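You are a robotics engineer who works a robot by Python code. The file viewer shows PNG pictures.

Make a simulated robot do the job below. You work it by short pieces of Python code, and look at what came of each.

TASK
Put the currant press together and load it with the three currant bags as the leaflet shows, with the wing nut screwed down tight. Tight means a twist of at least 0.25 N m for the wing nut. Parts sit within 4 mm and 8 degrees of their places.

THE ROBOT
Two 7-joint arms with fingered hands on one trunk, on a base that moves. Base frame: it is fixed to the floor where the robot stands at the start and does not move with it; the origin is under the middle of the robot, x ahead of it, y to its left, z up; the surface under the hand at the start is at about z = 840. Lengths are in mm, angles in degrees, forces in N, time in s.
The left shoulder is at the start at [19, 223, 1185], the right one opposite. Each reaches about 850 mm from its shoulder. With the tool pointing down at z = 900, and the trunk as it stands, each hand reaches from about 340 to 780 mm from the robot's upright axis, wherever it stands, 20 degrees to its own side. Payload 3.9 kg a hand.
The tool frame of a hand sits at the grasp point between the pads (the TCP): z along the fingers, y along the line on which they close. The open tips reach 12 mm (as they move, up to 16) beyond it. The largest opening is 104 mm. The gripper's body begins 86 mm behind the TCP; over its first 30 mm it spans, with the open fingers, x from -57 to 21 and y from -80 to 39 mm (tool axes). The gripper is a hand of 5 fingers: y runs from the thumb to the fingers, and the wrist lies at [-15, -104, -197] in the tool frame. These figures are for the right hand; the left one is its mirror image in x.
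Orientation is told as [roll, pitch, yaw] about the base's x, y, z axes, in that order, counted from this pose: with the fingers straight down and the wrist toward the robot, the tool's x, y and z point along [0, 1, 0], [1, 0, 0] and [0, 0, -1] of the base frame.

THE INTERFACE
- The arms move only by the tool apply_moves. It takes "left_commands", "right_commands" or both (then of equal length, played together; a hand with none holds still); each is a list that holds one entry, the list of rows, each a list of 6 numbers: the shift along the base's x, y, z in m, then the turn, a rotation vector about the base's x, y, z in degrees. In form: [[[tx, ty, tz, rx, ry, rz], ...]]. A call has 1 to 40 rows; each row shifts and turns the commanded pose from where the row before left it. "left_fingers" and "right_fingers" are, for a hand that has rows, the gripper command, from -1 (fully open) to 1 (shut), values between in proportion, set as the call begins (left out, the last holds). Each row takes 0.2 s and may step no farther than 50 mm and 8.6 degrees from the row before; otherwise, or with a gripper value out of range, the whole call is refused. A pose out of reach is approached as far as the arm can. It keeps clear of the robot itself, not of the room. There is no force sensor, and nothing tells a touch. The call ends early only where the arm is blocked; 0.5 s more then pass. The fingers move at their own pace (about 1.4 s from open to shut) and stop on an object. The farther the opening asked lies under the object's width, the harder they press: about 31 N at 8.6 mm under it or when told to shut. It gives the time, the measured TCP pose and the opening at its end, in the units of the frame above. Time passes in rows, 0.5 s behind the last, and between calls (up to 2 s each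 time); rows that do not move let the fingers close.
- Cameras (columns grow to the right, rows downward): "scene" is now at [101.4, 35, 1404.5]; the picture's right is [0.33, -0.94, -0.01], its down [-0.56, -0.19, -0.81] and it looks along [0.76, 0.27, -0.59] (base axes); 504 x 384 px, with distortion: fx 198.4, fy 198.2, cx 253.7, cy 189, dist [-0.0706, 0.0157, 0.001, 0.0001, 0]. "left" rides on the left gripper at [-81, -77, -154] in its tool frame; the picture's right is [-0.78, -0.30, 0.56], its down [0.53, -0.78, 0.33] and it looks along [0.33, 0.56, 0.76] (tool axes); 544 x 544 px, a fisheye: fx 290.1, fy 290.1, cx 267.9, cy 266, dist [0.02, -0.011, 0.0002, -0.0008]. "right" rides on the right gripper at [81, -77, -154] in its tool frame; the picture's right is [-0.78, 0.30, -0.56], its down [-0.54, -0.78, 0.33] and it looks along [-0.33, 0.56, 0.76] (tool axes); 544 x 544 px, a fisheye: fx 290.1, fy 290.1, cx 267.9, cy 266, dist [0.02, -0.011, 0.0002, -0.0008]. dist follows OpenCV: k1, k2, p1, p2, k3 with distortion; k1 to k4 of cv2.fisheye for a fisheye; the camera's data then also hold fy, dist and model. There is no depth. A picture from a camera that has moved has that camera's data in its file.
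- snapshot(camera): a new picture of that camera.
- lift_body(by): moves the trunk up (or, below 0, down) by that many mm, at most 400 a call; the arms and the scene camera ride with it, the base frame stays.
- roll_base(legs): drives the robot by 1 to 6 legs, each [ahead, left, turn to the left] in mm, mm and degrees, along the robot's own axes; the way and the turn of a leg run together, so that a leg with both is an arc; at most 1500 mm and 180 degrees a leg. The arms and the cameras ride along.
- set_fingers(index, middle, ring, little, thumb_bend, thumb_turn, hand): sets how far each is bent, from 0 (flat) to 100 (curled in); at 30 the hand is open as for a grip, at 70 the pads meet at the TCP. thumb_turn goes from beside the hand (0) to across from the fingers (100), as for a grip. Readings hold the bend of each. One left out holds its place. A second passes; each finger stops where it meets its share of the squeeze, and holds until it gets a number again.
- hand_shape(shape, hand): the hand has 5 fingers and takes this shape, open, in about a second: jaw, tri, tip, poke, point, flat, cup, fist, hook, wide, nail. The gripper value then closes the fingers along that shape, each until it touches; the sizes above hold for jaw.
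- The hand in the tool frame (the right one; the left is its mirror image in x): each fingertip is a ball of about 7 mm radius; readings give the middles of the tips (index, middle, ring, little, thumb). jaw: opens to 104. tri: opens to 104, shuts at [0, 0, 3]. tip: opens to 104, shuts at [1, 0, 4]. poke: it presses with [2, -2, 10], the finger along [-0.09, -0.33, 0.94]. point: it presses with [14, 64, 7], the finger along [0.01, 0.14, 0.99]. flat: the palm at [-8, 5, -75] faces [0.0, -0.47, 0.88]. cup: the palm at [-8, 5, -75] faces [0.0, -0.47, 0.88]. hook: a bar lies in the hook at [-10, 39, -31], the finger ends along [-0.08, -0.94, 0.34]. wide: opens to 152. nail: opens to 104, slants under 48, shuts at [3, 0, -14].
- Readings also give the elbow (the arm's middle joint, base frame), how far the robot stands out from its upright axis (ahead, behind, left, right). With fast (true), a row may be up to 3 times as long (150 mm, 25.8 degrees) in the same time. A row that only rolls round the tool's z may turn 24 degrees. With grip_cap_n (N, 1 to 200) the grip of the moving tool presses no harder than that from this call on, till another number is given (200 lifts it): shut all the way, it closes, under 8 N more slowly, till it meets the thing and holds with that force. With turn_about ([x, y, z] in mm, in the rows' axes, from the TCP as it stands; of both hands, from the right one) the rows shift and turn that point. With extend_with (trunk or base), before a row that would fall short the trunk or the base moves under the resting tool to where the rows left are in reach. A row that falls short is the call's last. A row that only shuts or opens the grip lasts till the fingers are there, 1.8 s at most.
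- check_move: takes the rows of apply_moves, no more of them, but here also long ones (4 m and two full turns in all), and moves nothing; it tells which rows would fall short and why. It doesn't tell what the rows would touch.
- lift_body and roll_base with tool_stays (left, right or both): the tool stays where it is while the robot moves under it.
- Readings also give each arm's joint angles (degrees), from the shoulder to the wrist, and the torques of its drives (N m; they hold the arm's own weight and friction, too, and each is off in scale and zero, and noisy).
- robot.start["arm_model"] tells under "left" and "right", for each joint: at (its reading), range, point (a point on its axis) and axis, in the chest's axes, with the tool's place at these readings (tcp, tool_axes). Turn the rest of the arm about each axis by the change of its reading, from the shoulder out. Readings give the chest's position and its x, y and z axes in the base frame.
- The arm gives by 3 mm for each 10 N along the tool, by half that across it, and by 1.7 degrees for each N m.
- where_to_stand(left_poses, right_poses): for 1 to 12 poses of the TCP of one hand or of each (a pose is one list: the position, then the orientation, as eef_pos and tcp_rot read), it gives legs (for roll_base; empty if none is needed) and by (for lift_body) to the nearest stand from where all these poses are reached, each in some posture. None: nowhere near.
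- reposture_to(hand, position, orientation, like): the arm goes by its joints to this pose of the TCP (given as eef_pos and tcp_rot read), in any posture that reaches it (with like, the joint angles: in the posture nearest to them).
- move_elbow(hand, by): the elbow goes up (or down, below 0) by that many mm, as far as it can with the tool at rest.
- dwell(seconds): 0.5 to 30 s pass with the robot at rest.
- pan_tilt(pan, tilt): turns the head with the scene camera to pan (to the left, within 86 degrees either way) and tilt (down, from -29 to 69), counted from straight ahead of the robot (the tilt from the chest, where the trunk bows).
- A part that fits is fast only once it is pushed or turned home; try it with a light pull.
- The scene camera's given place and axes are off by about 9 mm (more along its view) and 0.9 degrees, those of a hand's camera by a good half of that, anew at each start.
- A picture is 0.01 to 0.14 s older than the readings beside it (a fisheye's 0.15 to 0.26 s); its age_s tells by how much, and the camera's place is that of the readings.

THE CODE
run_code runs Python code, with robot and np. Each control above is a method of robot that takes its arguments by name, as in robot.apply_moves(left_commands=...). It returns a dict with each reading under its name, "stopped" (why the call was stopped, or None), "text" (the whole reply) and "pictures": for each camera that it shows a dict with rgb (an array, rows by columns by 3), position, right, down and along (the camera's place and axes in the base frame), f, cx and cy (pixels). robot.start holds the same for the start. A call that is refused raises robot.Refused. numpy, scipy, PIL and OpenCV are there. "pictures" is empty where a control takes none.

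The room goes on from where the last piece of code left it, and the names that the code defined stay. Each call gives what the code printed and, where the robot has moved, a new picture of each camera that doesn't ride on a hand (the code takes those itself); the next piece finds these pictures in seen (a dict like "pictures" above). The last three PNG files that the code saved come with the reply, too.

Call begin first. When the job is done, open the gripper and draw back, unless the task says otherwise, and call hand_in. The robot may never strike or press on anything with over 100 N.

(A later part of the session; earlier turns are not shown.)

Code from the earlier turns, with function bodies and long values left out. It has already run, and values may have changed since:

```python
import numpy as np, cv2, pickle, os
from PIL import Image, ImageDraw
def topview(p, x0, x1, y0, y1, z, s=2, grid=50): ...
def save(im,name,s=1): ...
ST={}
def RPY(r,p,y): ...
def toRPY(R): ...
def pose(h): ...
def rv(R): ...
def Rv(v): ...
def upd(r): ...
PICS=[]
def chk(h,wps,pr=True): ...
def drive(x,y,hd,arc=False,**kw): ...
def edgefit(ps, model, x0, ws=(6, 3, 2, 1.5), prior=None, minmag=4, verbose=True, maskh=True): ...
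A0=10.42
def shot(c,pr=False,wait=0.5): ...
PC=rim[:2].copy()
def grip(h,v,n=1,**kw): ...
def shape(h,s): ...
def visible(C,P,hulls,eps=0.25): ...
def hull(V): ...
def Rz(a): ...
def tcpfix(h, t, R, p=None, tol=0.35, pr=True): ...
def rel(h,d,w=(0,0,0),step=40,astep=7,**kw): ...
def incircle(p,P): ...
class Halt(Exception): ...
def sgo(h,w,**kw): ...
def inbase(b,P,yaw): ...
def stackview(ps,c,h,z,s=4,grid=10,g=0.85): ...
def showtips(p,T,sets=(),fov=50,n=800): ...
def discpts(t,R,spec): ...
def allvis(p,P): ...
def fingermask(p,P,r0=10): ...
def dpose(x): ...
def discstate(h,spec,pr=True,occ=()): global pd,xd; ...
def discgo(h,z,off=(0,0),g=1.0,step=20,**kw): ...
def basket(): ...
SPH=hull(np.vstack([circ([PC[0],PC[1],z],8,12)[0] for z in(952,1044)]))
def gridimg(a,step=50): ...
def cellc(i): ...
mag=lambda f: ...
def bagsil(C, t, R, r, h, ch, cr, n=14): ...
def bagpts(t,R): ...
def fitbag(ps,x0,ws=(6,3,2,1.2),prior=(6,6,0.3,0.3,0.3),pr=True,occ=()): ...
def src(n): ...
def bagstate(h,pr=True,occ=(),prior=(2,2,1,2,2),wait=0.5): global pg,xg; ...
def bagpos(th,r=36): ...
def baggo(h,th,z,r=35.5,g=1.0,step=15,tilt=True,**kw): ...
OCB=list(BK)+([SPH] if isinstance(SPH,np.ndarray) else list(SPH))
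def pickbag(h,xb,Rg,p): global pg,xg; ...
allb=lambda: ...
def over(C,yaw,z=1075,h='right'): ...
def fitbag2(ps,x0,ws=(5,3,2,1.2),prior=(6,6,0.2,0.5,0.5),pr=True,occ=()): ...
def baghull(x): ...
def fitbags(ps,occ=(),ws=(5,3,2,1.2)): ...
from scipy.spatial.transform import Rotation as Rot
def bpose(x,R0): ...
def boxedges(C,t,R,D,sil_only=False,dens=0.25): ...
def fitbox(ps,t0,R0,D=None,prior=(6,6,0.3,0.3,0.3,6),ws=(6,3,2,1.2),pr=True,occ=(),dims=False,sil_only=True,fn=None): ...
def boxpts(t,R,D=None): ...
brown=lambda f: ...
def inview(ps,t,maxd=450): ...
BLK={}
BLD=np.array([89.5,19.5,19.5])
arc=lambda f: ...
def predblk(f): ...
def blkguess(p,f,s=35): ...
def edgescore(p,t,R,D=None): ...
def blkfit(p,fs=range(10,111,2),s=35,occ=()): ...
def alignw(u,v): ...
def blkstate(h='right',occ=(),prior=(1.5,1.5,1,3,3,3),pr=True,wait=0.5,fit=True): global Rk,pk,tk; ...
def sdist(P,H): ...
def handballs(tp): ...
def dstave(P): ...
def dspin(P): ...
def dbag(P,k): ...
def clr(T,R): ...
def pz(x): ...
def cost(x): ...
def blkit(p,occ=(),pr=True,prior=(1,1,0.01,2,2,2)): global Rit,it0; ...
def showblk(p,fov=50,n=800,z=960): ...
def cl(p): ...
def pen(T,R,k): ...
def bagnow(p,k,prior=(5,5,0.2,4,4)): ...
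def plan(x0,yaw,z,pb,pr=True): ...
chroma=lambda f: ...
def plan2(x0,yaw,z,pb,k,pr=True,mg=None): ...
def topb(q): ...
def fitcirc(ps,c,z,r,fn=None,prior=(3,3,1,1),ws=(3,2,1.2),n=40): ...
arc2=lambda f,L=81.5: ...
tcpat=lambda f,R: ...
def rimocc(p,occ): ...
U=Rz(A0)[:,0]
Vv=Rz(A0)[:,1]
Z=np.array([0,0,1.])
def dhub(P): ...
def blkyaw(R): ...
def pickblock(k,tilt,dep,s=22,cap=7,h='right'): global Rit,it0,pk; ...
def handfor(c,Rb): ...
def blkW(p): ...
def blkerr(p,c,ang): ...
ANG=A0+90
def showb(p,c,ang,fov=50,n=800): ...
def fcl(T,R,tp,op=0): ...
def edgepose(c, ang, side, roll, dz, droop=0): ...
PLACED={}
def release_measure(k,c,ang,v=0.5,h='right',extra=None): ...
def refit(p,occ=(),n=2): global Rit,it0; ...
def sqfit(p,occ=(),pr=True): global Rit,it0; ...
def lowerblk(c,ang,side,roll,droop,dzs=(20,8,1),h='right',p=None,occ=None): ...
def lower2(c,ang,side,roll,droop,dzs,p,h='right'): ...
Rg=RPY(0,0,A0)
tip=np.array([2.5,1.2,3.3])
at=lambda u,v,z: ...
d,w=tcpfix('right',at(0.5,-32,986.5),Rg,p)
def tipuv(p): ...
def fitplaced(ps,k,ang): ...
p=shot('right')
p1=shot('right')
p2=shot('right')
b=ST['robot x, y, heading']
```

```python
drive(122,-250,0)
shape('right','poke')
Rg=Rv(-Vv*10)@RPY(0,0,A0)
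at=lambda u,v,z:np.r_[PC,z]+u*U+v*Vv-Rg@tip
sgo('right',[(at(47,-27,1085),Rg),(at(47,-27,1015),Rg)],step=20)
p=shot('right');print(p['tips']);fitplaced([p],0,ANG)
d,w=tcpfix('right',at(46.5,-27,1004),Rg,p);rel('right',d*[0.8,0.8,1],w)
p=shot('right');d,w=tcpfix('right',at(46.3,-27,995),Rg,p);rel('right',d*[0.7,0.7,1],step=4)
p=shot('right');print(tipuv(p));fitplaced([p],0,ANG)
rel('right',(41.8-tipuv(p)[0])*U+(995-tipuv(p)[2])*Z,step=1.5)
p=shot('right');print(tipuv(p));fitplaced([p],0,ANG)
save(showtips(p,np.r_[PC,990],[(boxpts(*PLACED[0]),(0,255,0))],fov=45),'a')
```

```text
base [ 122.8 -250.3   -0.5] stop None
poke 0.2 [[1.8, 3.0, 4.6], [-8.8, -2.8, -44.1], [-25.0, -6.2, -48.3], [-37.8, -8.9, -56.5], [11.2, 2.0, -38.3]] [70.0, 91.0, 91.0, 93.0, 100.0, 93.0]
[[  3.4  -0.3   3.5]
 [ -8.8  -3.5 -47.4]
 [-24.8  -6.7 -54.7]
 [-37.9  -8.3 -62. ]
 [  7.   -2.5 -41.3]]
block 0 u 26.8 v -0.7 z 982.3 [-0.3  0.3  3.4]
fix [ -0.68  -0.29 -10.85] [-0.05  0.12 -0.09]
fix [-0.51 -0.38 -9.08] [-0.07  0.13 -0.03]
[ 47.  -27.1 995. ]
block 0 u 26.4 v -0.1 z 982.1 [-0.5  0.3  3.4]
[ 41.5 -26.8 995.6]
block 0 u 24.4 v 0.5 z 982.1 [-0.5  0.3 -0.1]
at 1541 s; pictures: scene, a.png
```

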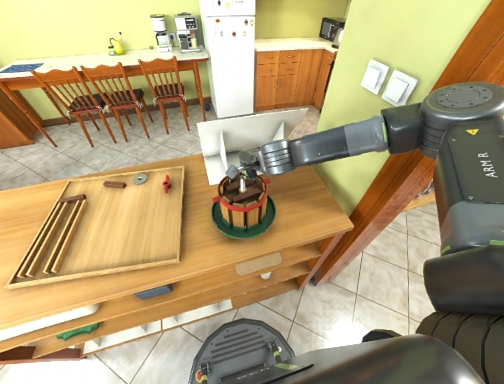

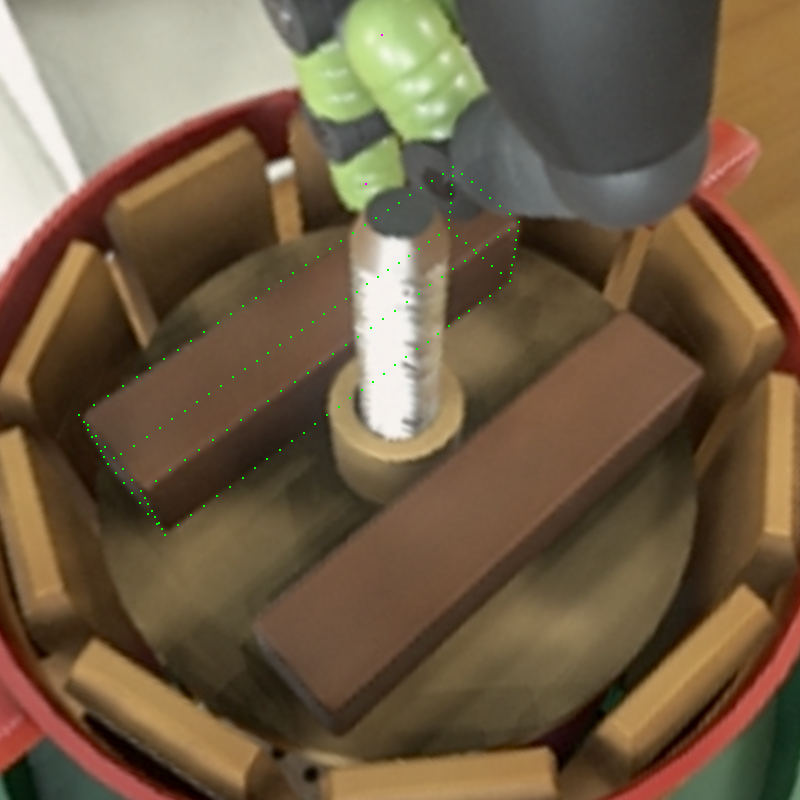

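```python
rel('right',2*U+3*Z);rel('right',[0,0,85],step=15)
p1=shot('right')
sgo('right',[over(PC,-10,1090)],step=25);p2=shot('right')
for k in(0,1):fitplaced([p1,p2],k,ANG)
save(Image.fromarray(np.hstack([np.array(showtips(q,np.r_[PC,990],[(boxpts(*PLACED[k]),(0,255,0)) for k in PLACED],fov=42,n=600)) for q in(p1,p2)])),'b')
shape('right','tip');grip('right',0.3)
b=ST['robot x, y, heading']
sgo('right',[inbase(b,(460,-150,1100),-5)],step=30)
drive(126,415,10)
p=pickblock(3,0,9,s=23,cap=11)
```

```text
block 0 u 24.3 v -0.1 z 982.4 [-0.6  0.2 -0.1]
block 1 u -24.0 v -0.6 z 982.1 [-1.2 -0.1  1.7]
tip 95.7 [[0.3, 55.4, 2.6], [-8.8, -3.5, -47.4], [-24.8, -6.7, -54.7], [-36.1, -8.7, -61.7], [0.4, -55.7, 2.8]] [32.0, 93.0, 95.0, 96.0, 34.0, 98.0]
grip right 0.3 open 35.1 tips [[0.1, 24.0, 4.2], [-8.8, -3.5, -47.4], [-24.8, -6.7, -54.7], [-36.1, -8.7, -61.7], [0.1, -26.2, 3.6]] [57.0, 93.0, 95.0, 96.0, 56.0, 100.0]
base [123.1 405.4  10.1] stop None
fit [839.51 261.96 858.28  -0.02  -0.3   -0.61] n 71 med 0.23 inl 0.97
block [839.5 262.  858.3] 4.075557807655343
fix [  0.36   1.59 -51.33] [ 0.16 -0.15 -0.78]
fix [  0.31  -2.41 -17.94] [-0.29 -0.33 -0.22]
fit [839.73 261.18 858.23  -0.06  -0.3   -0.03] n 73 med 0.16 inl 0.96
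err [  0.4  -2.1 -17.7]
right t=1562 pos [851.3 241.8 873.5] rot [0.3 2.1 4.3] open 31.1 q [  80   24 -115   39  -93   32 -147] elb [ 490  125 1202] stop stopped in row 1 (right hand): the arm was blocked; the commanded pose is now the measured one
grip right 1 open 5.8 tips [[1.0, 11.6, 3.6], [-8.8, -3.5, -47.4], [-24.8, -7.2, -56.3], [-36.1, -8.7, -61.7], [-0.4, -9.8, 3.3]] [65.0, 93.0, 95.0, 96.0, 69.0, 100.0]
grip right 1 open 5.3 tips [[1.6, 10.5, 4.2], [-9.1, -3.5, -50.8], [-25.0, -6.5, -58.9], [-35.9, -8.0, -65.3], [0.9, -7.2, 3.5]] [68.0, 95.0, 97.0, 98.0, 70.0, 100.0]
fit [841.43 263.71 858.24  -1.88   0.46   0.55] n 35 med 0.34 inl 0.8
in tool [22.6 -4.5 20.6]
fit [839.84 263.48 877.17   0.31  -1.02   2.1 ] n 25 med 0.21 inl 0.76
  in tool [23.3 -4.9 20.6] rot [-1.   0.2 -2.1]
held [839.8 263.5 877.2] [-0.7  1.7 96.7]
at 1567 s; pictures: scene, b.png, a.png
```

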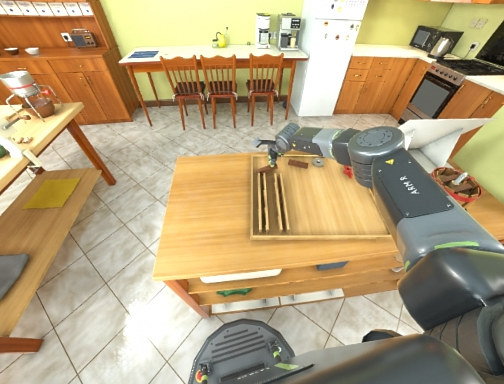

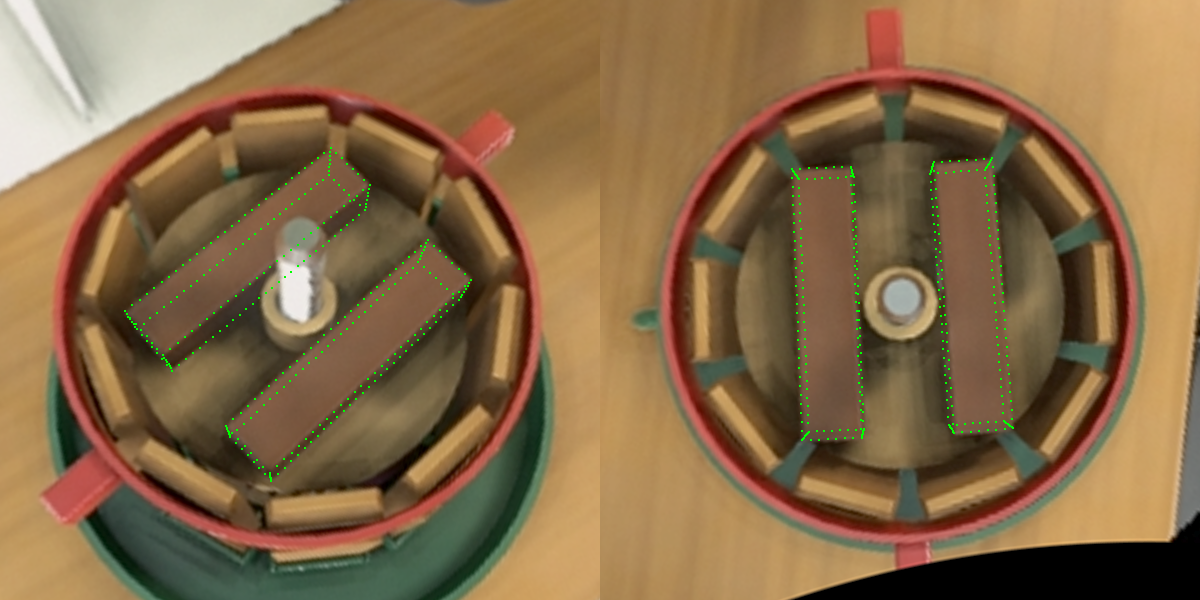

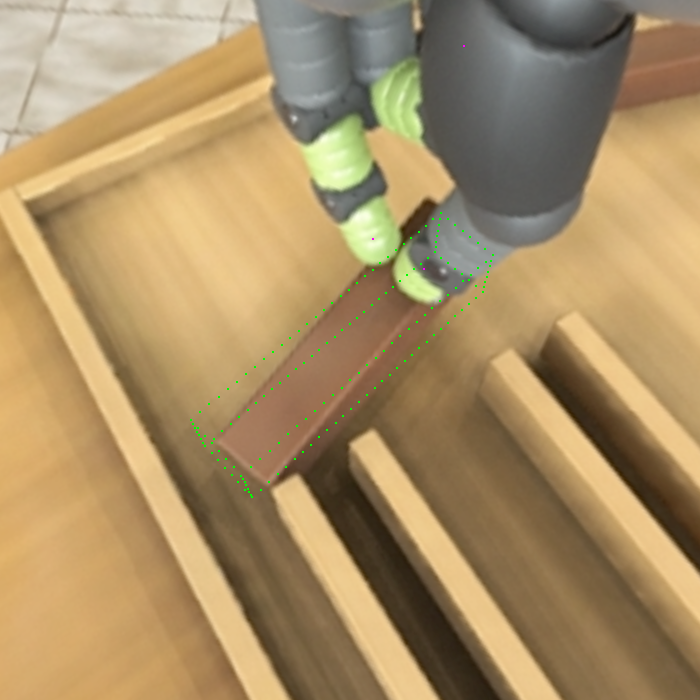

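```python
allp=[q for q in (PICS if isinstance(PICS,list) else PICS.values())]
L=allp[-5:]
for q in L: print(q['id'],q['tcp'],q.get('tv'),toRPY(q['Rt']),q['q'],q['tips'][[0,4]].tolist())
save(Image.fromarray(np.hstack([np.array(showtips(q,np.array([825,245,868.]),fov=40,n=600)) for q in L[1:4]])),'a')
q=[x for x in allp if x.get('fused') and x['id']<L[0]['id']]
ps=inview(q,np.array([815,250,868.]),400)
save(stackview(ps,np.array([820,255]),70,870,s=5),'b')
print(ST['right_joint torques'],ST['chest position'])
```

```text
489 [841.4 237.8 914.2] [841.5 237.5 914.2] [-0.1  0.2  4.9] [  86.3   29.3 -118.9   50.8  -98.6   32.8 -137.9] [[0.2, 25.7, 4.2], [0.1, -26.2, 3.6]]
490 [841.6 241.7 881. ] [841.5 241.5 880.8] [0.3 0.2 4.3] [  81.    25.9 -117.2   43.4  -96.5   30.4 -141. ] [[0.2, 25.7, 4.2], [-1.7, -26.6, 3.2]]
491 [841.6 240.5 880.7] [841.6 240.4 880.6] [0.2 0.7 4.3] [  79.5   24.6 -115.4   39.5  -93.5   31.1 -145.8] [[0.2, 25.7, 4.2], [-1.8, -26.9, 2.8]]
492 [847.8 241.6 878.6] [847.8 241.3 878.6] [0.5 0.8 4.3] [  80.    24.9 -115.3   40.4  -94.3   31.2 -144.9] [[1.6, 10.5, 4.2], [0.9, -7.2, 3.5]]
493 [846.9 240.7 897.4] [846.8 240.4 897.5] [0.4 0.9 4.3] [  82.7   26.8 -115.9   44.6  -95.7   32.8 -142.6] [[2.5, 9.4, 3.8], [0.1, -7.4, 1.8]]
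[26.53, -0.75, 4.56, -2.28, -0.34, -0.65, -0.09] [  95.4  401.  1266.2]
at 1567 s; pictures: a.png, b.png
```

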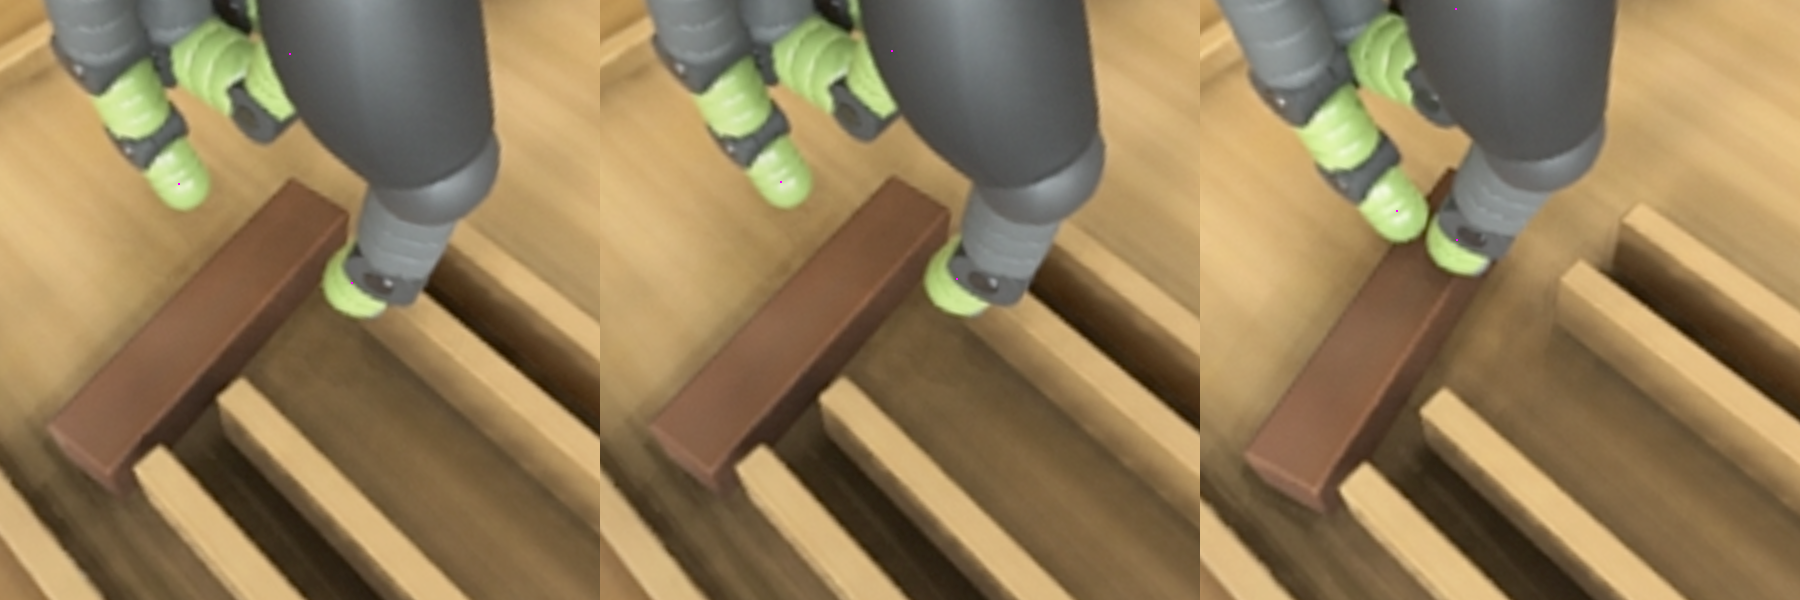

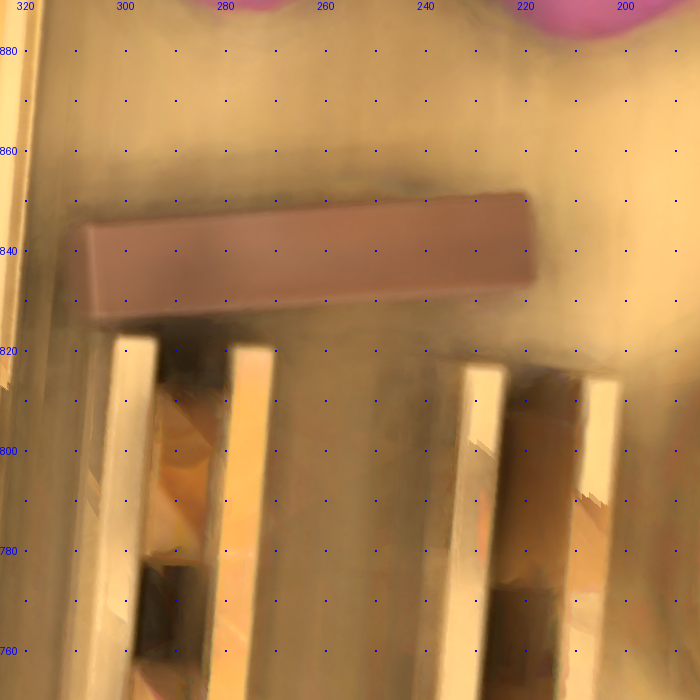

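```python
def goto_precise(h,tg,Rg,p=None,pre=4,step=15):
    p=p or shot(h);d,w=tcpfix(h,tg,Rg,p)
    z0=p['tv'][2];tot=d*[0.8,0.8,1]+[0,0,pre];n=max(1,int(np.ceil(abs(tot[2])/8)));done=0
    rel(h,np.r_[tot[:2],0],w*0.8)
    for i in range(n):
        za=pose(h)[0][2] if i==0 else za
        rel(h,[0,0,tot[2]/n]);done+=tot[2]/n
        lag=pose(h)[0][2]-(za+done)
        if lag>4.5: rel(h,[0,0,lag+8]);raise Halt('descent lags %.1f'%lag)
    p=shot(h);d,w=tcpfix(h,tg,Rg,p)
    if d[2]<-pre-4: rel(h,[0,0,10]);raise Halt('high')
    rel(h,d*[0.8,0.8,1]);return p
grip('right',0.42)
rel('right',[0,8,15])
p=shot('right');t,R=fitbox([p],np.array([840,262,858.2]),Rz(94),ws=(10,6,4,2,1.2),sil_only=False);BLK[3]=(t,R);print(t,blkyaw(R),p['tips'])
save(showtips(p,t,[(boxpts(t,R),(0,255,0))],fov=50,n=700),'a')
```

```text
grip right 0.42 open 30.6 tips [[0.2, 22.0, 3.5], [-8.3, -4.3, -47.7], [-25.2, -6.2, -55.6], [-35.6, -9.0, -61.7], [0.3, -23.2, 3.1]] [58.0, 94.0, 96.0, 96.0, 57.0, 100.0]
fit [841.99 256.37 858.32  -0.06  -0.01   6.37] n 58 med 0.27 inl 0.91
[842.  256.4 858.3] 10.367899903300042 [[  0.2  22.    3.5]
 [ -7.9  -4.  -46.3]
 [-24.8  -7.5 -55. ]
 [-35.7  -7.8 -62.1]
 [  0.3 -23.2   3.1]]
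at 1569 s; pictures: scene, a.png
```

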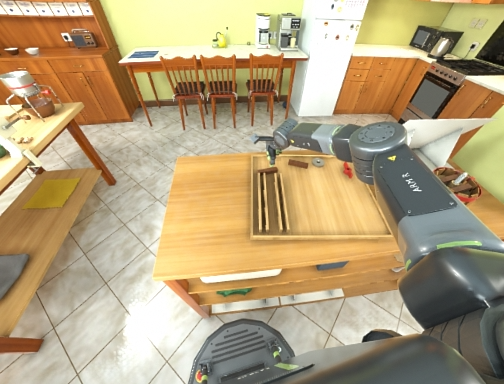

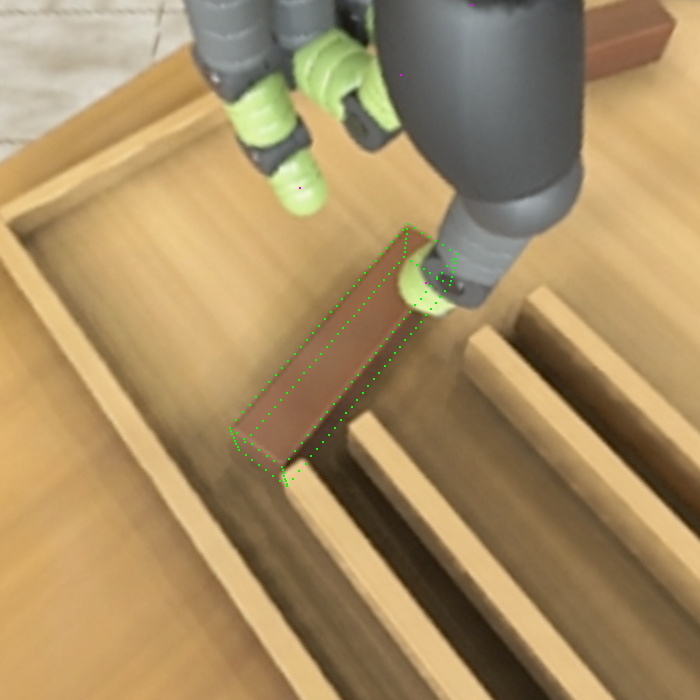

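```python
Rg=RPY(0,0,10.4);tg=np.r_[t[:2],863.5]+Rg@[0,0.7,0]
goto_precise('right',tg,Rg,p)
p0=shot('right');print(p0['tv']-tg)
grip('right',1,grip_cap_n=3);grip('right',1,grip_cap_n=7)
rel('right',[4,0,1]);rel('right',[2,0,14],step=7)
p=shot('right');print(p['tips'][[0,4]])
t1,R1=fitbox([p],p['tv']+p['Rv']@[0,-1,5.3],Rz(100.4),prior=(2,2,0.5,2,2,2),ws=(5,3,2,1.2),sil_only=False)
save(showtips(p,t1,[(boxpts(t1,R1),(0,255,0))],fov=50,n=700),'a')
```

```text
fix [ -4.63   8.46 -49.04] [-0.34 -0.96  6.12]
fix [-2.15  1.13 -5.34] [-0.19 -0.32  1.15]
[ 0.3  1.3 -1.7]
grip right 1 open 14.1 tips [[0.5, 13.5, 4.2], [-8.5, -2.7, -49.1], [-25.7, -6.5, -58.6], [-35.2, -8.1, -64.1], [0.3, -18.2, 3.6]] [64.0, 94.0, 97.0, 98.0, 63.0, 100.0]
grip right 1 open 12.3 tips [[-0.1, 13.3, 3.6], [-7.9, -3.2, -54.8], [-25.9, -6.3, -62.9], [-35.9, -7.0, -67.8], [0.6, -17.1, 3.0]] [64.0, 98.0, 100.0, 100.0, 64.0, 100.0]
[[ -0.1  13.3   3.6]
 [  0.6 -17.1   3. ]]
fit [848.46 255.67 871.76   1.62  -0.98   0.87] n 47 med 0.15 inl 0.96
at 1579 s; pictures: scene, a.png
```

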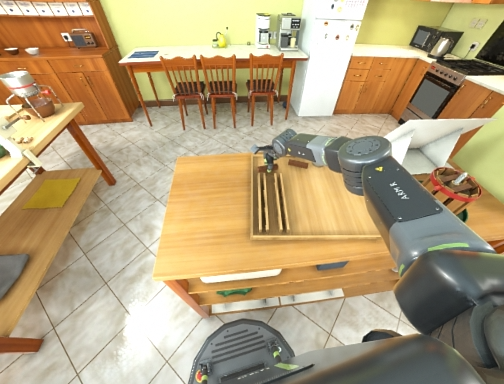

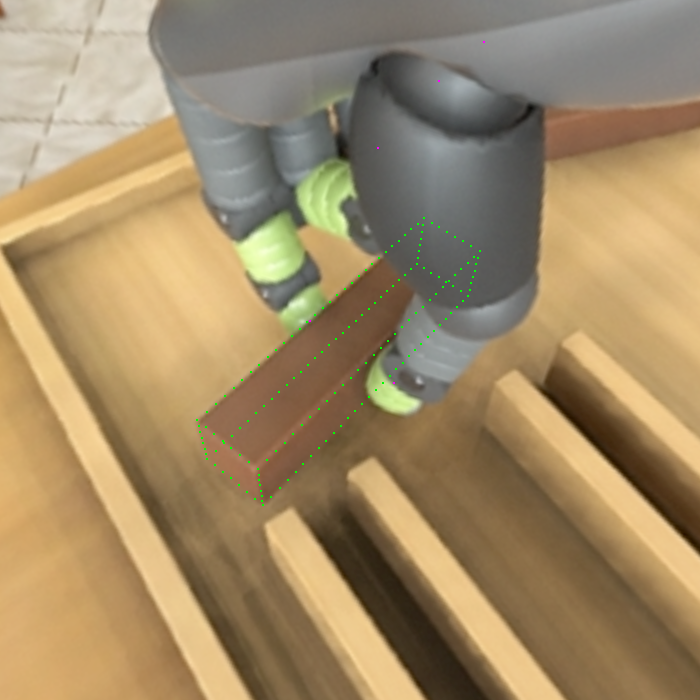

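```python
rel('right',[0,0,45],step=15)
Rg=RPY(0,0,-5)
sgo('right',[(np.array([770,125,925.]),Rg),(np.array([770,125,875.]),Rg)],step=20,astep=4)
p=shot('right');d,w=tcpfix('right',np.array([770,125,863.0]),Rg,p);rel('right',[0,0,d[2]],step=4)
grip('right',0.35)
rel('right',[0,0,40],step=15)
BLK[3]=(np.array([769,125,858.2]),Rz(85))
p=pickblock(3,0,9,s=23,cap=11)
```

```text
fix [ -0.81   1.03 -14.12] [-0.03 -0.05 -0.03]
grip right 0.35 open 35.4 tips [[0.1, 25.1, 4.3], [-9.4, -3.2, -47.9], [-25.2, -6.2, -57.1], [-36.3, -7.8, -63.1], [0.3, -26.0, 3.5]] [56.0, 94.0, 96.0, 97.0, 57.0, 100.0]
fit [769.42 124.1  858.2    0.02  -0.19   0.59] n 71 med 0.15 inl 0.83
block [769.4 124.1 858.2] -4.409353119463617
fix [  0.13  -0.47 -49.73] [-0.02 -0.04  0.52]
fix [-0.29 -2.21 -2.36] [-0.01 -0.02  0.55]
fit [769.94 124.62 858.06   0.05  -0.5    0.07] n 70 med 0.26 inl 0.86
err [ 1.4  0.7 -0.4]
grip right 1 open 14.6 tips [[0.9, 16.1, 3.6], [-8.8, -2.8, -49.9], [-25.3, -6.3, -57.8], [-36.9, -7.9, -64.7], [0.1, -15.0, 3.0]] [62.0, 95.0, 97.0, 98.0, 65.0, 100.0]
grip right 1 open 14.6 tips [[-0.1, 15.6, 3.2], [-9.3, -3.3, -55.9], [-24.5, -5.0, -63.2], [-36.4, -6.4, -67.5], [-0.2, -13.9, 3.1]] [63.0, 99.0, 100.0, 100.0, 65.0, 100.0]
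fit [770.61 125.71 858.23  -0.1   -0.46   0.48] n 65 med 0.16 inl 0.97
in tool [23.6  0.2  5.4]
fit [770.36 124.88 878.61  -0.95   4.33  -0.49] n 64 med 0.45 inl 0.78
  in tool [23.5  0.1  5.6] rot [ 4.2 -1.3  0.5]
held [770.4 124.9 878.6] [ 3.3  1.3 85.7]
at 1599 s; pictures: scene, a.png
```

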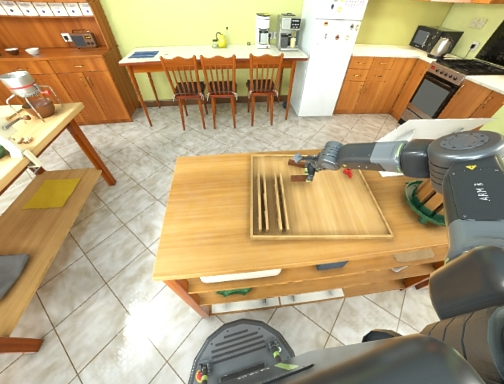

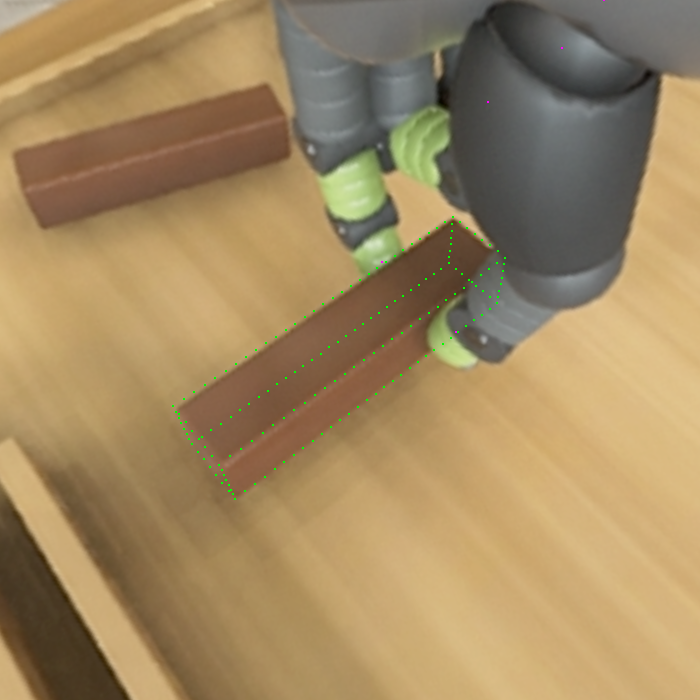

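```python
rel('right',[0,0,60],step=20)
b=ST['robot x, y, heading']
sgo('right',[(np.array([720,150,1050.]),RPY(0,0,-15)),inbase(b,(440,-110,1100),-70)],step=25,astep=4)
drive(120,-170,0)
CC=np.r_[PC,1002.3]+24*Vv;ANG2=A0
p=shot('right');sqfit(p);sqfit(p)
w=[handfor(CC+[0,0,70],Rz(ANG2))];print(toRPY(w[0][1]),chk('right',w+[handfor(CC,Rz(ANG2))]))
T,R=handfor(CC,Rz(ANG2));print(fcl(T,R,p['tips']),fcl(T,R,p['tips'],4))
sgo('right',w,step=20,astep=4)
p=shot('right');sqfit(p);blkerr(p,CC,ANG2)
d,w=tcpfix('right',*handfor(CC+[0,0,20],Rz(ANG2)),p);rel('right',d,w,step=12)
p=shot('right');sqfit(p,occ=[SPH]);blkerr(p,CC,ANG2)
save(showb(p,CC,ANG2),'a')
```

```text
base [ 126.6 -166.1   -0.1] stop None
  in tool [25.1 -0.1  5.7] rot [-1.1 -0.6  0.1]
   in-hand droop 1.9 yaw 0.2
  in tool [25.1 -0.1  5.7] rot [-0.2 -0.1  0.1]
   in-hand droop 1.9 yaw 0.1
[  1.9  -1.9 -79.4] True
[ 3.4  8.7 12.1  4.7  2.7 20. ] [ 1.6  9.5 11.3  4.7  2.7 20. ]
  in tool [23.6 -0.   5.7] rot [-0.3  0.6  0. ]
   in-hand droop 1.4 yaw 0.0
   blk u -1.5 v -2.0 z 1072.5 rpy [-0.4 -0.6  0.2] tips [[1.0, 14.0, 4.0], [1.0, -15.0, 3.0]]
fix [  1.17   2.26 -49.92] [ 0.24  0.7  -0.15]
  in tool [23.5  0.   5.7] rot [-0.1 -0.7  0. ]
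   in-hand droop 2.1 yaw 0.0
   blk u -0.1 v -0.2 z 1021.4 rpy [0.3 0.8 0.1] tips [[1.0, 14.0, 4.0], [2.0, -16.0, 3.0]]
at 1613 s; pictures: scene, a.png
```

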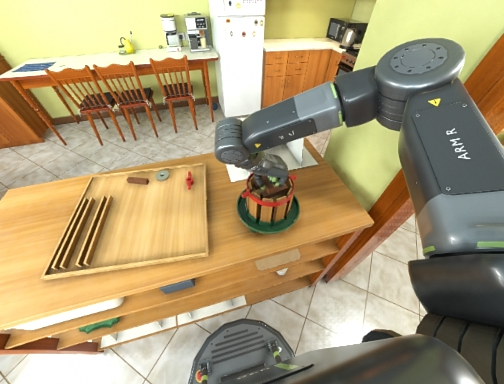

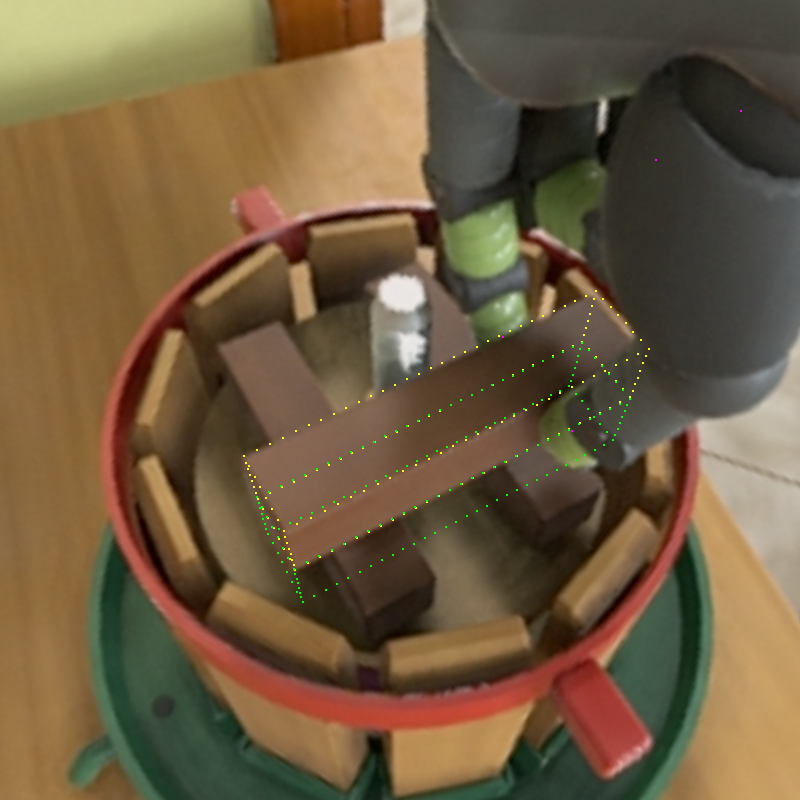

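```python
p=lower2(CC,ANG2,Vv,0,0,(7,1.2),p)
t,R=blkW(p);e=CC-t;print(e)
rel('right',np.r_[e[:2]*0.6,e[2]+0.3])
p=shot('right');blkerr(p,CC,ANG2)
release_measure(2,CC,ANG2,v=0.52)
```

```text
in tool [23.4  0.2  5.7] rot [ 0.2 -1.   0.2]
   blk u 0.2 v 0.9 z 1009.4 rpy [-0.3 -0.   0.1] tips [[1.0, 14.0, 4.0], [2.0, -16.0, 3.0]]
    [ 6.7  6.8 16.4  4.   8.6 27. ] [0.1 0.9 0.1]
  in tool [23.3  0.2  5.7] rot [ 0.2 -1.1  0.2]
   blk u -0.5 v -0.5 z 1004.8 rpy [-0.3 -0.   0.1] tips [[1.0, 14.0, 4.0], [2.0, -16.0, 3.0]]
    [ 5.   7.8 12.9  4.7  3.9 22.4] [-0.4 -0.6  1.3]
[ 0.4  0.6 -2.5]
   blk u -0.5 v -0.2 z 1002.7 rpy [-0.3 -0.1  0.1] tips [[1.0, 14.0, 4.0], [2.0, -15.0, 2.0]]
grip right 0.52 open 23.7 tips [[0.0, 19.2, 3.5], [-8.2, -3.4, -48.8], [-25.3, -6.1, -58.4], [-37.1, -7.9, -64.3], [0.3, -21.9, 3.5]] [60.0, 94.0, 97.0, 98.0, 61.0, 100.0]
fit [ 602.98 -352.12 1004.47   -1.75   -0.29   -0.34] n 105 med 0.14 inl 0.94
PLACED u 1.2 v 24.0 z 1004.5 [-1.8  0.  -0.3] spindle seen at u,v 0.2 1.1
at 1625 s; pictures: scene, a.png
```

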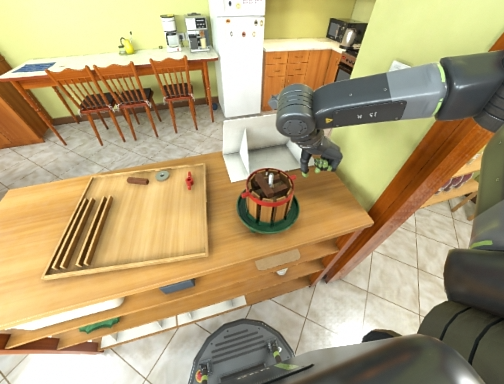

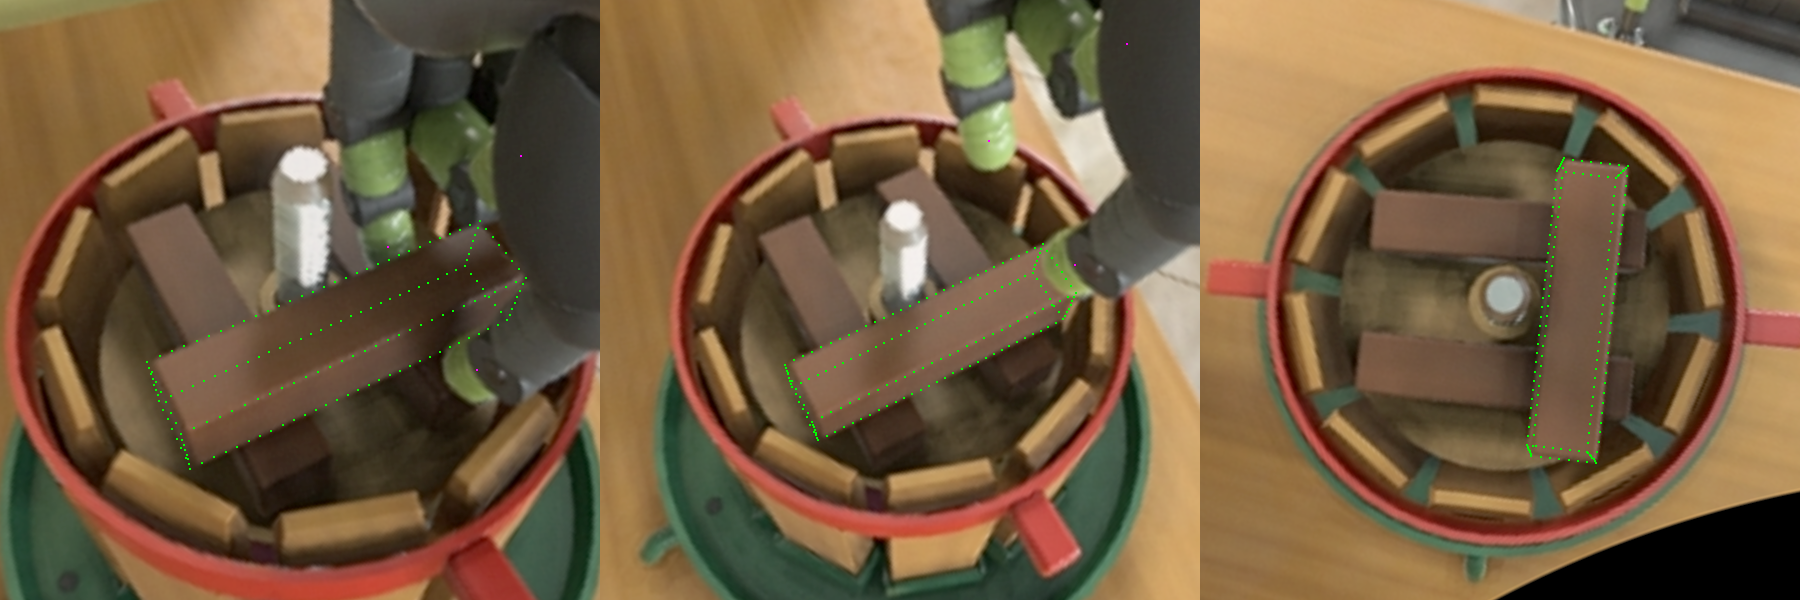

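```python
grip('right',0.35)
b=ST['robot x, y, heading']
sgo('right',[inbase(b,(450,-200,1110),-50),inbase(b,(460,-130,1110),-25)],step=30)
drive(126,270,12)
r=upd(robot.lift_body(by=-70));print(r['stopped'],ST['chest position'])
t,R=BLK[2];y=blkyaw(R);R0=RPY(0,0,y);tg=np.r_[t[:2],863]-23*R0[:,0];print(y,chk('right',[(tg+[0,0,50],R0),(tg-[0,0,3],R0)]))
sgo('right',[(tg+[-50,0,110],R0),(tg+[0,0,55],R0)],step=30)
p=shot('right')
save(topview(p,800,960,-30,170,868,s=4,grid=20),'a')
```

```text
grip right 0.35 open 30.8 tips [[-0.7, 24.3, 4.2], [-9.4, -3.1, -46.5], [-25.1, -6.6, -55.6], [-37.4, -7.9, -61.2], [0.9, -24.2, 3.6]] [57.0, 93.0, 95.0, 96.0, 58.0, 100.0]
base [118.7 270.9  11.3] stop None
None [  99.2  263.4 1196.2]
-20.905565017293796 True
at 1638 s; pictures: scene, a.png
```

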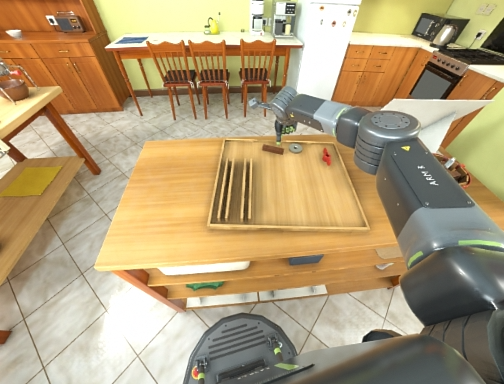

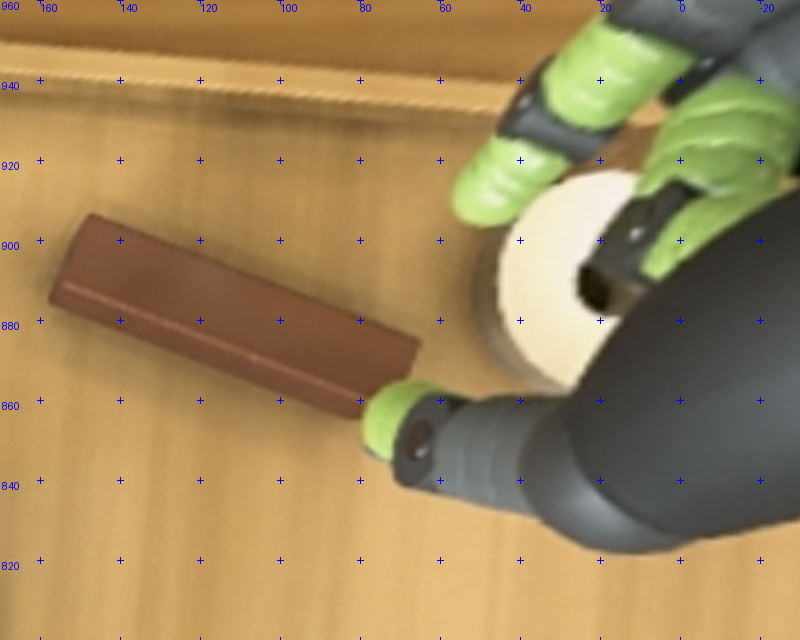

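```python
p=pickblock(2,0,9,s=23.5,cap=11)
```

```text
fit [882.29 109.72 858.18  -0.01   0.04  -0.3 ] n 59 med 0.17 inl 0.92
block [882.3 109.7 858.2] -21.205358757497976
fix [ -0.67   0.67 -49.45] [-0.22  0.3  -0.18]
fix [-0.17  0.81 -2.07] [ 0.29 -0.23 -0.19]
fit [882.48 109.6  858.03  -0.18  -0.31  -0.08] n 60 med 0.27 inl 0.87
err [-0.7 -0.4 -0.8]
grip right 1 open 15.1 tips [[0.0, 16.6, 3.9], [-7.8, -2.5, -50.1], [-25.6, -6.2, -59.1], [-35.1, -8.1, -65.3], [-0.5, -14.6, 2.7]] [62.0, 95.0, 97.0, 98.0, 65.0, 100.0]
grip right 1 open 11.1 tips [[0.7, 14.7, 4.8], [-8.2, -3.0, -56.3], [-25.1, -6.7, -62.6], [-37.6, -6.7, -67.2], [0.1, -13.9, 3.2]] [63.0, 99.0, 100.0, 100.0, 66.0, 100.0]
fit [883.8  109.1  857.87   0.55   4.09   0.78] n 58 med 0.21 inl 0.9
in tool [22.9  0.4  5.9]
fit [883.33 109.21 877.31  -3.81   2.09  -1.95] n 60 med 0.35 inl 0.9
  in tool [23.3  0.2  6.1] rot [ 0.6 -4.3  2. ]
held [883.3 109.2 877.3] [ 4.2  5.3 67.6]
at 1649 s; pictures: scene, a.png
```

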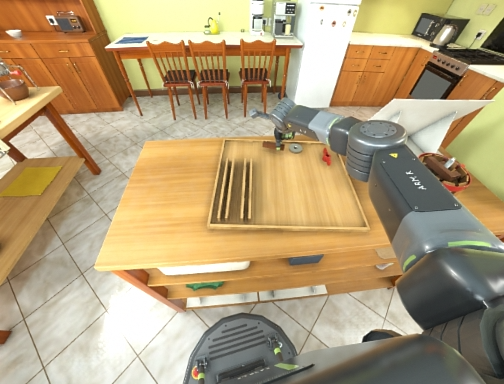

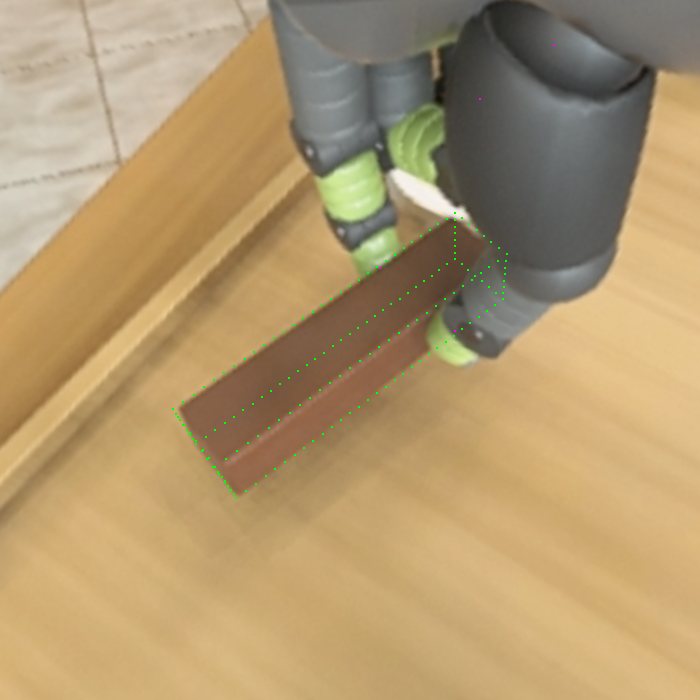

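```python
rel('right',[0,0,60],step=20)
b=ST['robot x, y, heading']
sgo('right',[(np.array([760,120,1020.]),RPY(0,0,-25)),inbase(b,(440,-110,1040),-70)],step=25,astep=4)
r=upd(robot.lift_body(by=70));print(r['stopped'],ST['chest position'],pose('right')[0])
drive(120,-190,0)
CD=np.r_[PC,1002.8]-23.7*Vv
p=shot('right');sqfit(p);sqfit(p)
w=[handfor(CD+[0,0,90],Rz(ANG2))];print(toRPY(w[0][1]),chk('right',w+[handfor(CD,Rz(ANG2))]))
T,R=handfor(CD,Rz(ANG2));print(fcl(T,R,p['tips']),fcl(T,R,p['tips'],4))
sgo('right',w,step=20,astep=4)
p=shot('right');sqfit(p);blkerr(p,CD,ANG2)
d,w=tcpfix('right',*handfor(CD+[0,0,24],Rz(ANG2)),p);rel('right',d,w,step=12)
p=shot('right');sqfit(p,occ=[SPH]);blkerr(p,CD,ANG2)
save(showb(p,CD,ANG2),'a')
```

```text
None [  93.2  263.9 1262.6] [ 571.8  250.  1108.5]
base [ 126.3 -189.     0.2] stop None
  in tool [23.5 -0.6  6.1] rot [-0.5  1.1  0. ]
   in-hand droop 3.8 yaw 0.1
  in tool [23.5 -0.5  6.2] rot [-0.3  0.1  0. ]
   in-hand droop 3.8 yaw 0.0
[  3.8  -3.5 -79.5] True
[ 3.3  7.  11.1  4.9  2.6 20.5] [ 1.7  7.4  9.9  4.9  2.6 20.5]
  in tool [23.1  0.2  6.2] rot [-2.4  4.2  0.2]
   in-hand droop -0.5 yaw 0.3
   blk u 1.1 v -2.8 z 1093.4 rpy [-2.5 -4.3  0.2] tips [[2.0, 15.0, 5.0], [1.0, -15.0, 2.0]]
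fix [ -1.15   2.42 -64.85] [ 1.69  4.68 -0.11]
  in tool [21.7 -1.1  6.2] rot [ 0.5 -5.8 -0.2]
   in-hand droop 5.3 yaw -0.2
   blk u -2.5 v 3.0 z 1027.2 rpy [0.4 5.8 0.2] tips [[2.0, 15.0, 5.0], [1.0, -15.0, 2.0]]
at 1665 s; pictures: scene, a.png
```

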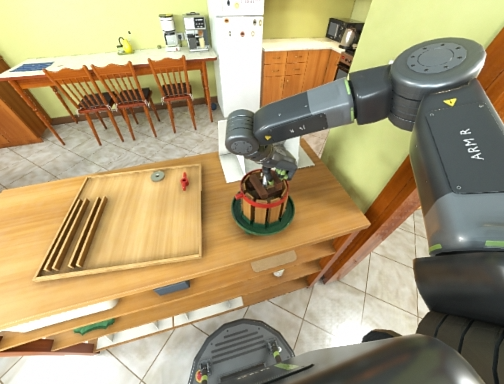

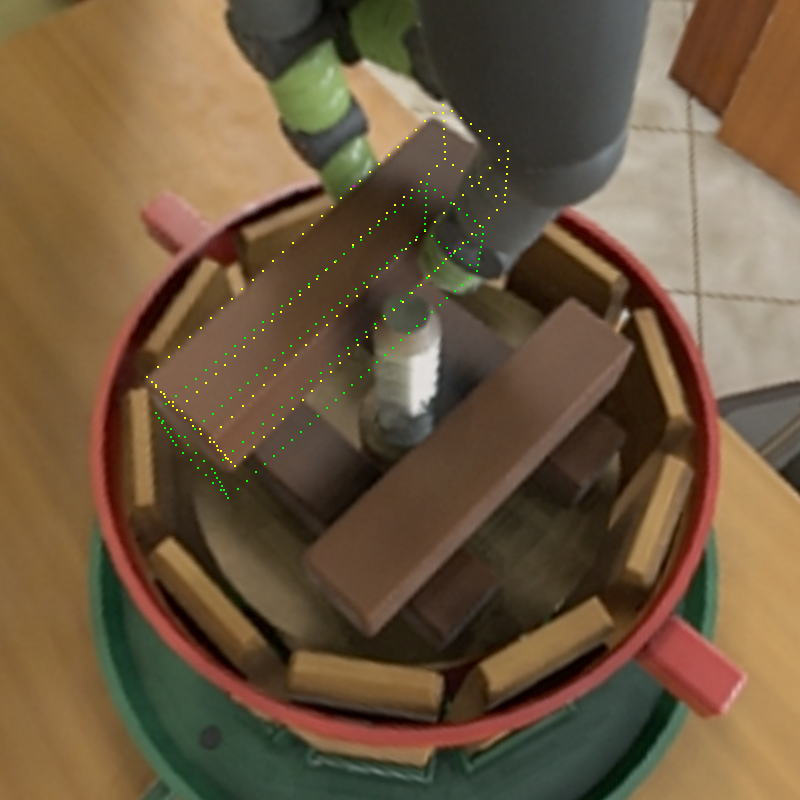

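```python
def lastpics(n): return [q for q in (PICS if isinstance(PICS,list) else PICS.values()) if q.get('fused')][-n:]
def jointfit(ps,i0,R0,prior=(1,1,0.2,3,3,0.5),D=None,ws=(4,3,2,1.2),occ=()):
    D=BLD if D is None else D;E={}
    for q in ps:
        t,R=q['tv']+q['Rv']@i0,q['Rv']@R0;L,T=boxedges(q['position'],t,R,D,False);W=t+(L*D/2)@R.T;v=incircle(q,W)&fingermask(q,W)
        if occ:v&=visible(q['position'],W,occ,0)
        E[q['id']]=(L[v],T[v])
    def m(x,q):
        L,T=E[q['id']];R=q['Rv']@Rv(x[3:])@R0;return q['tv']+q['Rv']@x[:3]+(L*D/2)@R.T,T@R.T
    x=edgefit(ps,m,np.r_[i0,0,0,0],ws=ws,prior=prior,maskh=False)
    return x[:3],Rv(x[3:])@R0
ps=lastpics(4)
R00=np.array([[1,0,0],[0,-1,0],[0,0,-1.]])
it0,Rit=jointfit(ps,np.array([23.3,0.2,6.1]),Rv([2,-2,0])@R00,occ=[SPH]);print(it0,rv(Rit@R00.T))
blkerr(p,CD,ANG2)
save(Image.fromarray(np.hstack([np.array(showtips(q,blkW(q)[0],[(boxpts(*blkW(q)),(255,255,0))],fov=38,n=450)) for q in ps])),'a')
```

```text
fit [22.88  0.21  6.16 -2.39  0.83 -0.53] n 165 med 0.39 inl 0.81
[22.9  0.2  6.2] [-0.4 -1.2 -0.5]
   blk u -1.4 v 1.7 z 1027.3 rpy [-1.7  1.7  0.6] tips [[2.0, 15.0, 5.0], [1.0, -15.0, 2.0]]
at 1665 s; pictures: a.png
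```

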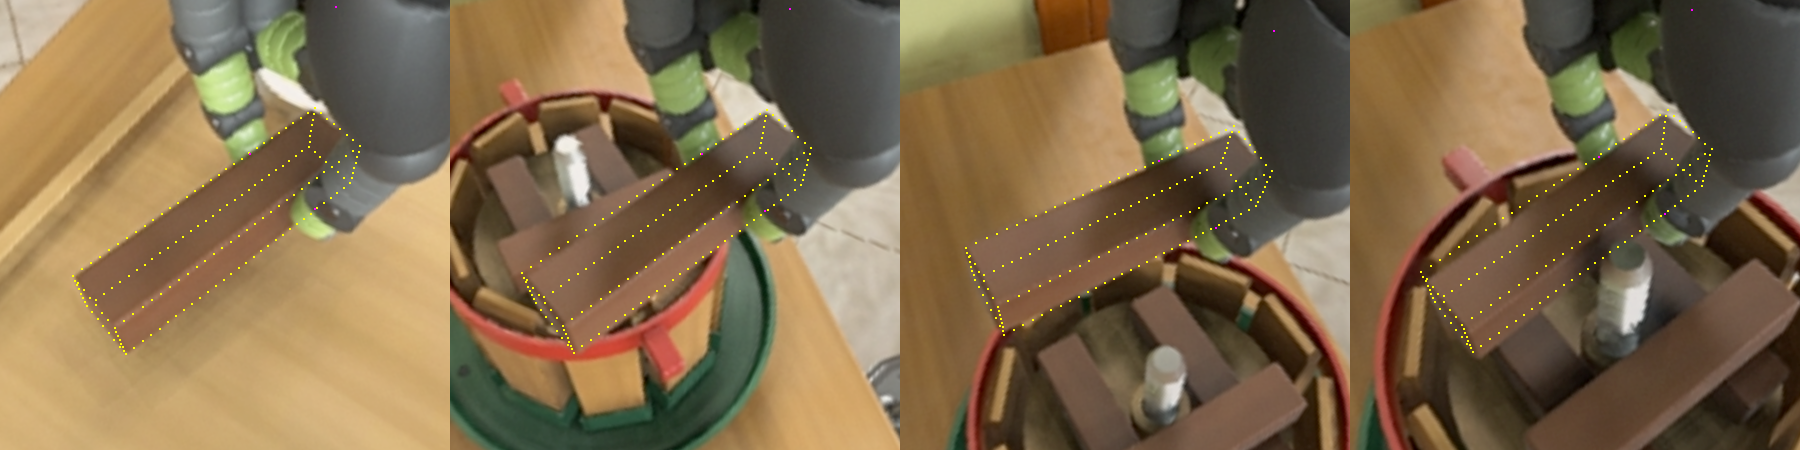

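```python
it0,Rit=jointfit([p],np.array([23.2,0.2,7.0]),Rv([0,-3.5,0])@R00,prior=(0.3,1,0.5,2,3,0.4),occ=[SPH]);print(it0,rv(Rit@R00.T))
blkerr(p,CD,ANG2);pa=p;ia=np.array(showb(p,CD,ANG2,n=700))
p=lower2(CD,ANG2,-Vv,0,0,(12,4),p)
save(Image.fromarray(np.hstack([ia,np.array(showb(p,CD,ANG2,n=700))])),'a')
```

```text
fit [23.52 -0.6   7.26  1.78 -1.6  -0.21] n 53 med 0.19 inl 0.89
[23.5 -0.6  7.3] [ 1.8 -5.1 -0.3]
   blk u -0.7 v 2.5 z 1026.1 rpy [0.5 5.6 0.4] tips [[2.0, 15.0, 5.0], [1.0, -15.0, 2.0]]
  in tool [24.3  0.1  7.3] rot [-0.6  2.5  0.4]
   blk u -22.3 v 23.9 z 1013.5 rpy [  4.2   0.8 -44.6] tips [[2.0, 15.0, 5.0], [1.0, -16.0, 4.0]]
    [ 5.7 22.6 28.7  1.4 12.4 29.9] [-22.8  37.   -1. ]
  in tool [24.5  0.9  7.4] rot [-1.5  3.5  0.5]
   blk u -28.0 v -9.7 z 1004.7 rpy [ 0.3 -0.3 -0.1] tips [[2.0, 15.0, 5.0], [3.0, -15.0, 3.0]]
    [-3.3 33.3 35.9 -7.5 12.4 22.1] [-25.8 -14.6  -2.2]
at 1670 s; pictures: scene, a.png
```

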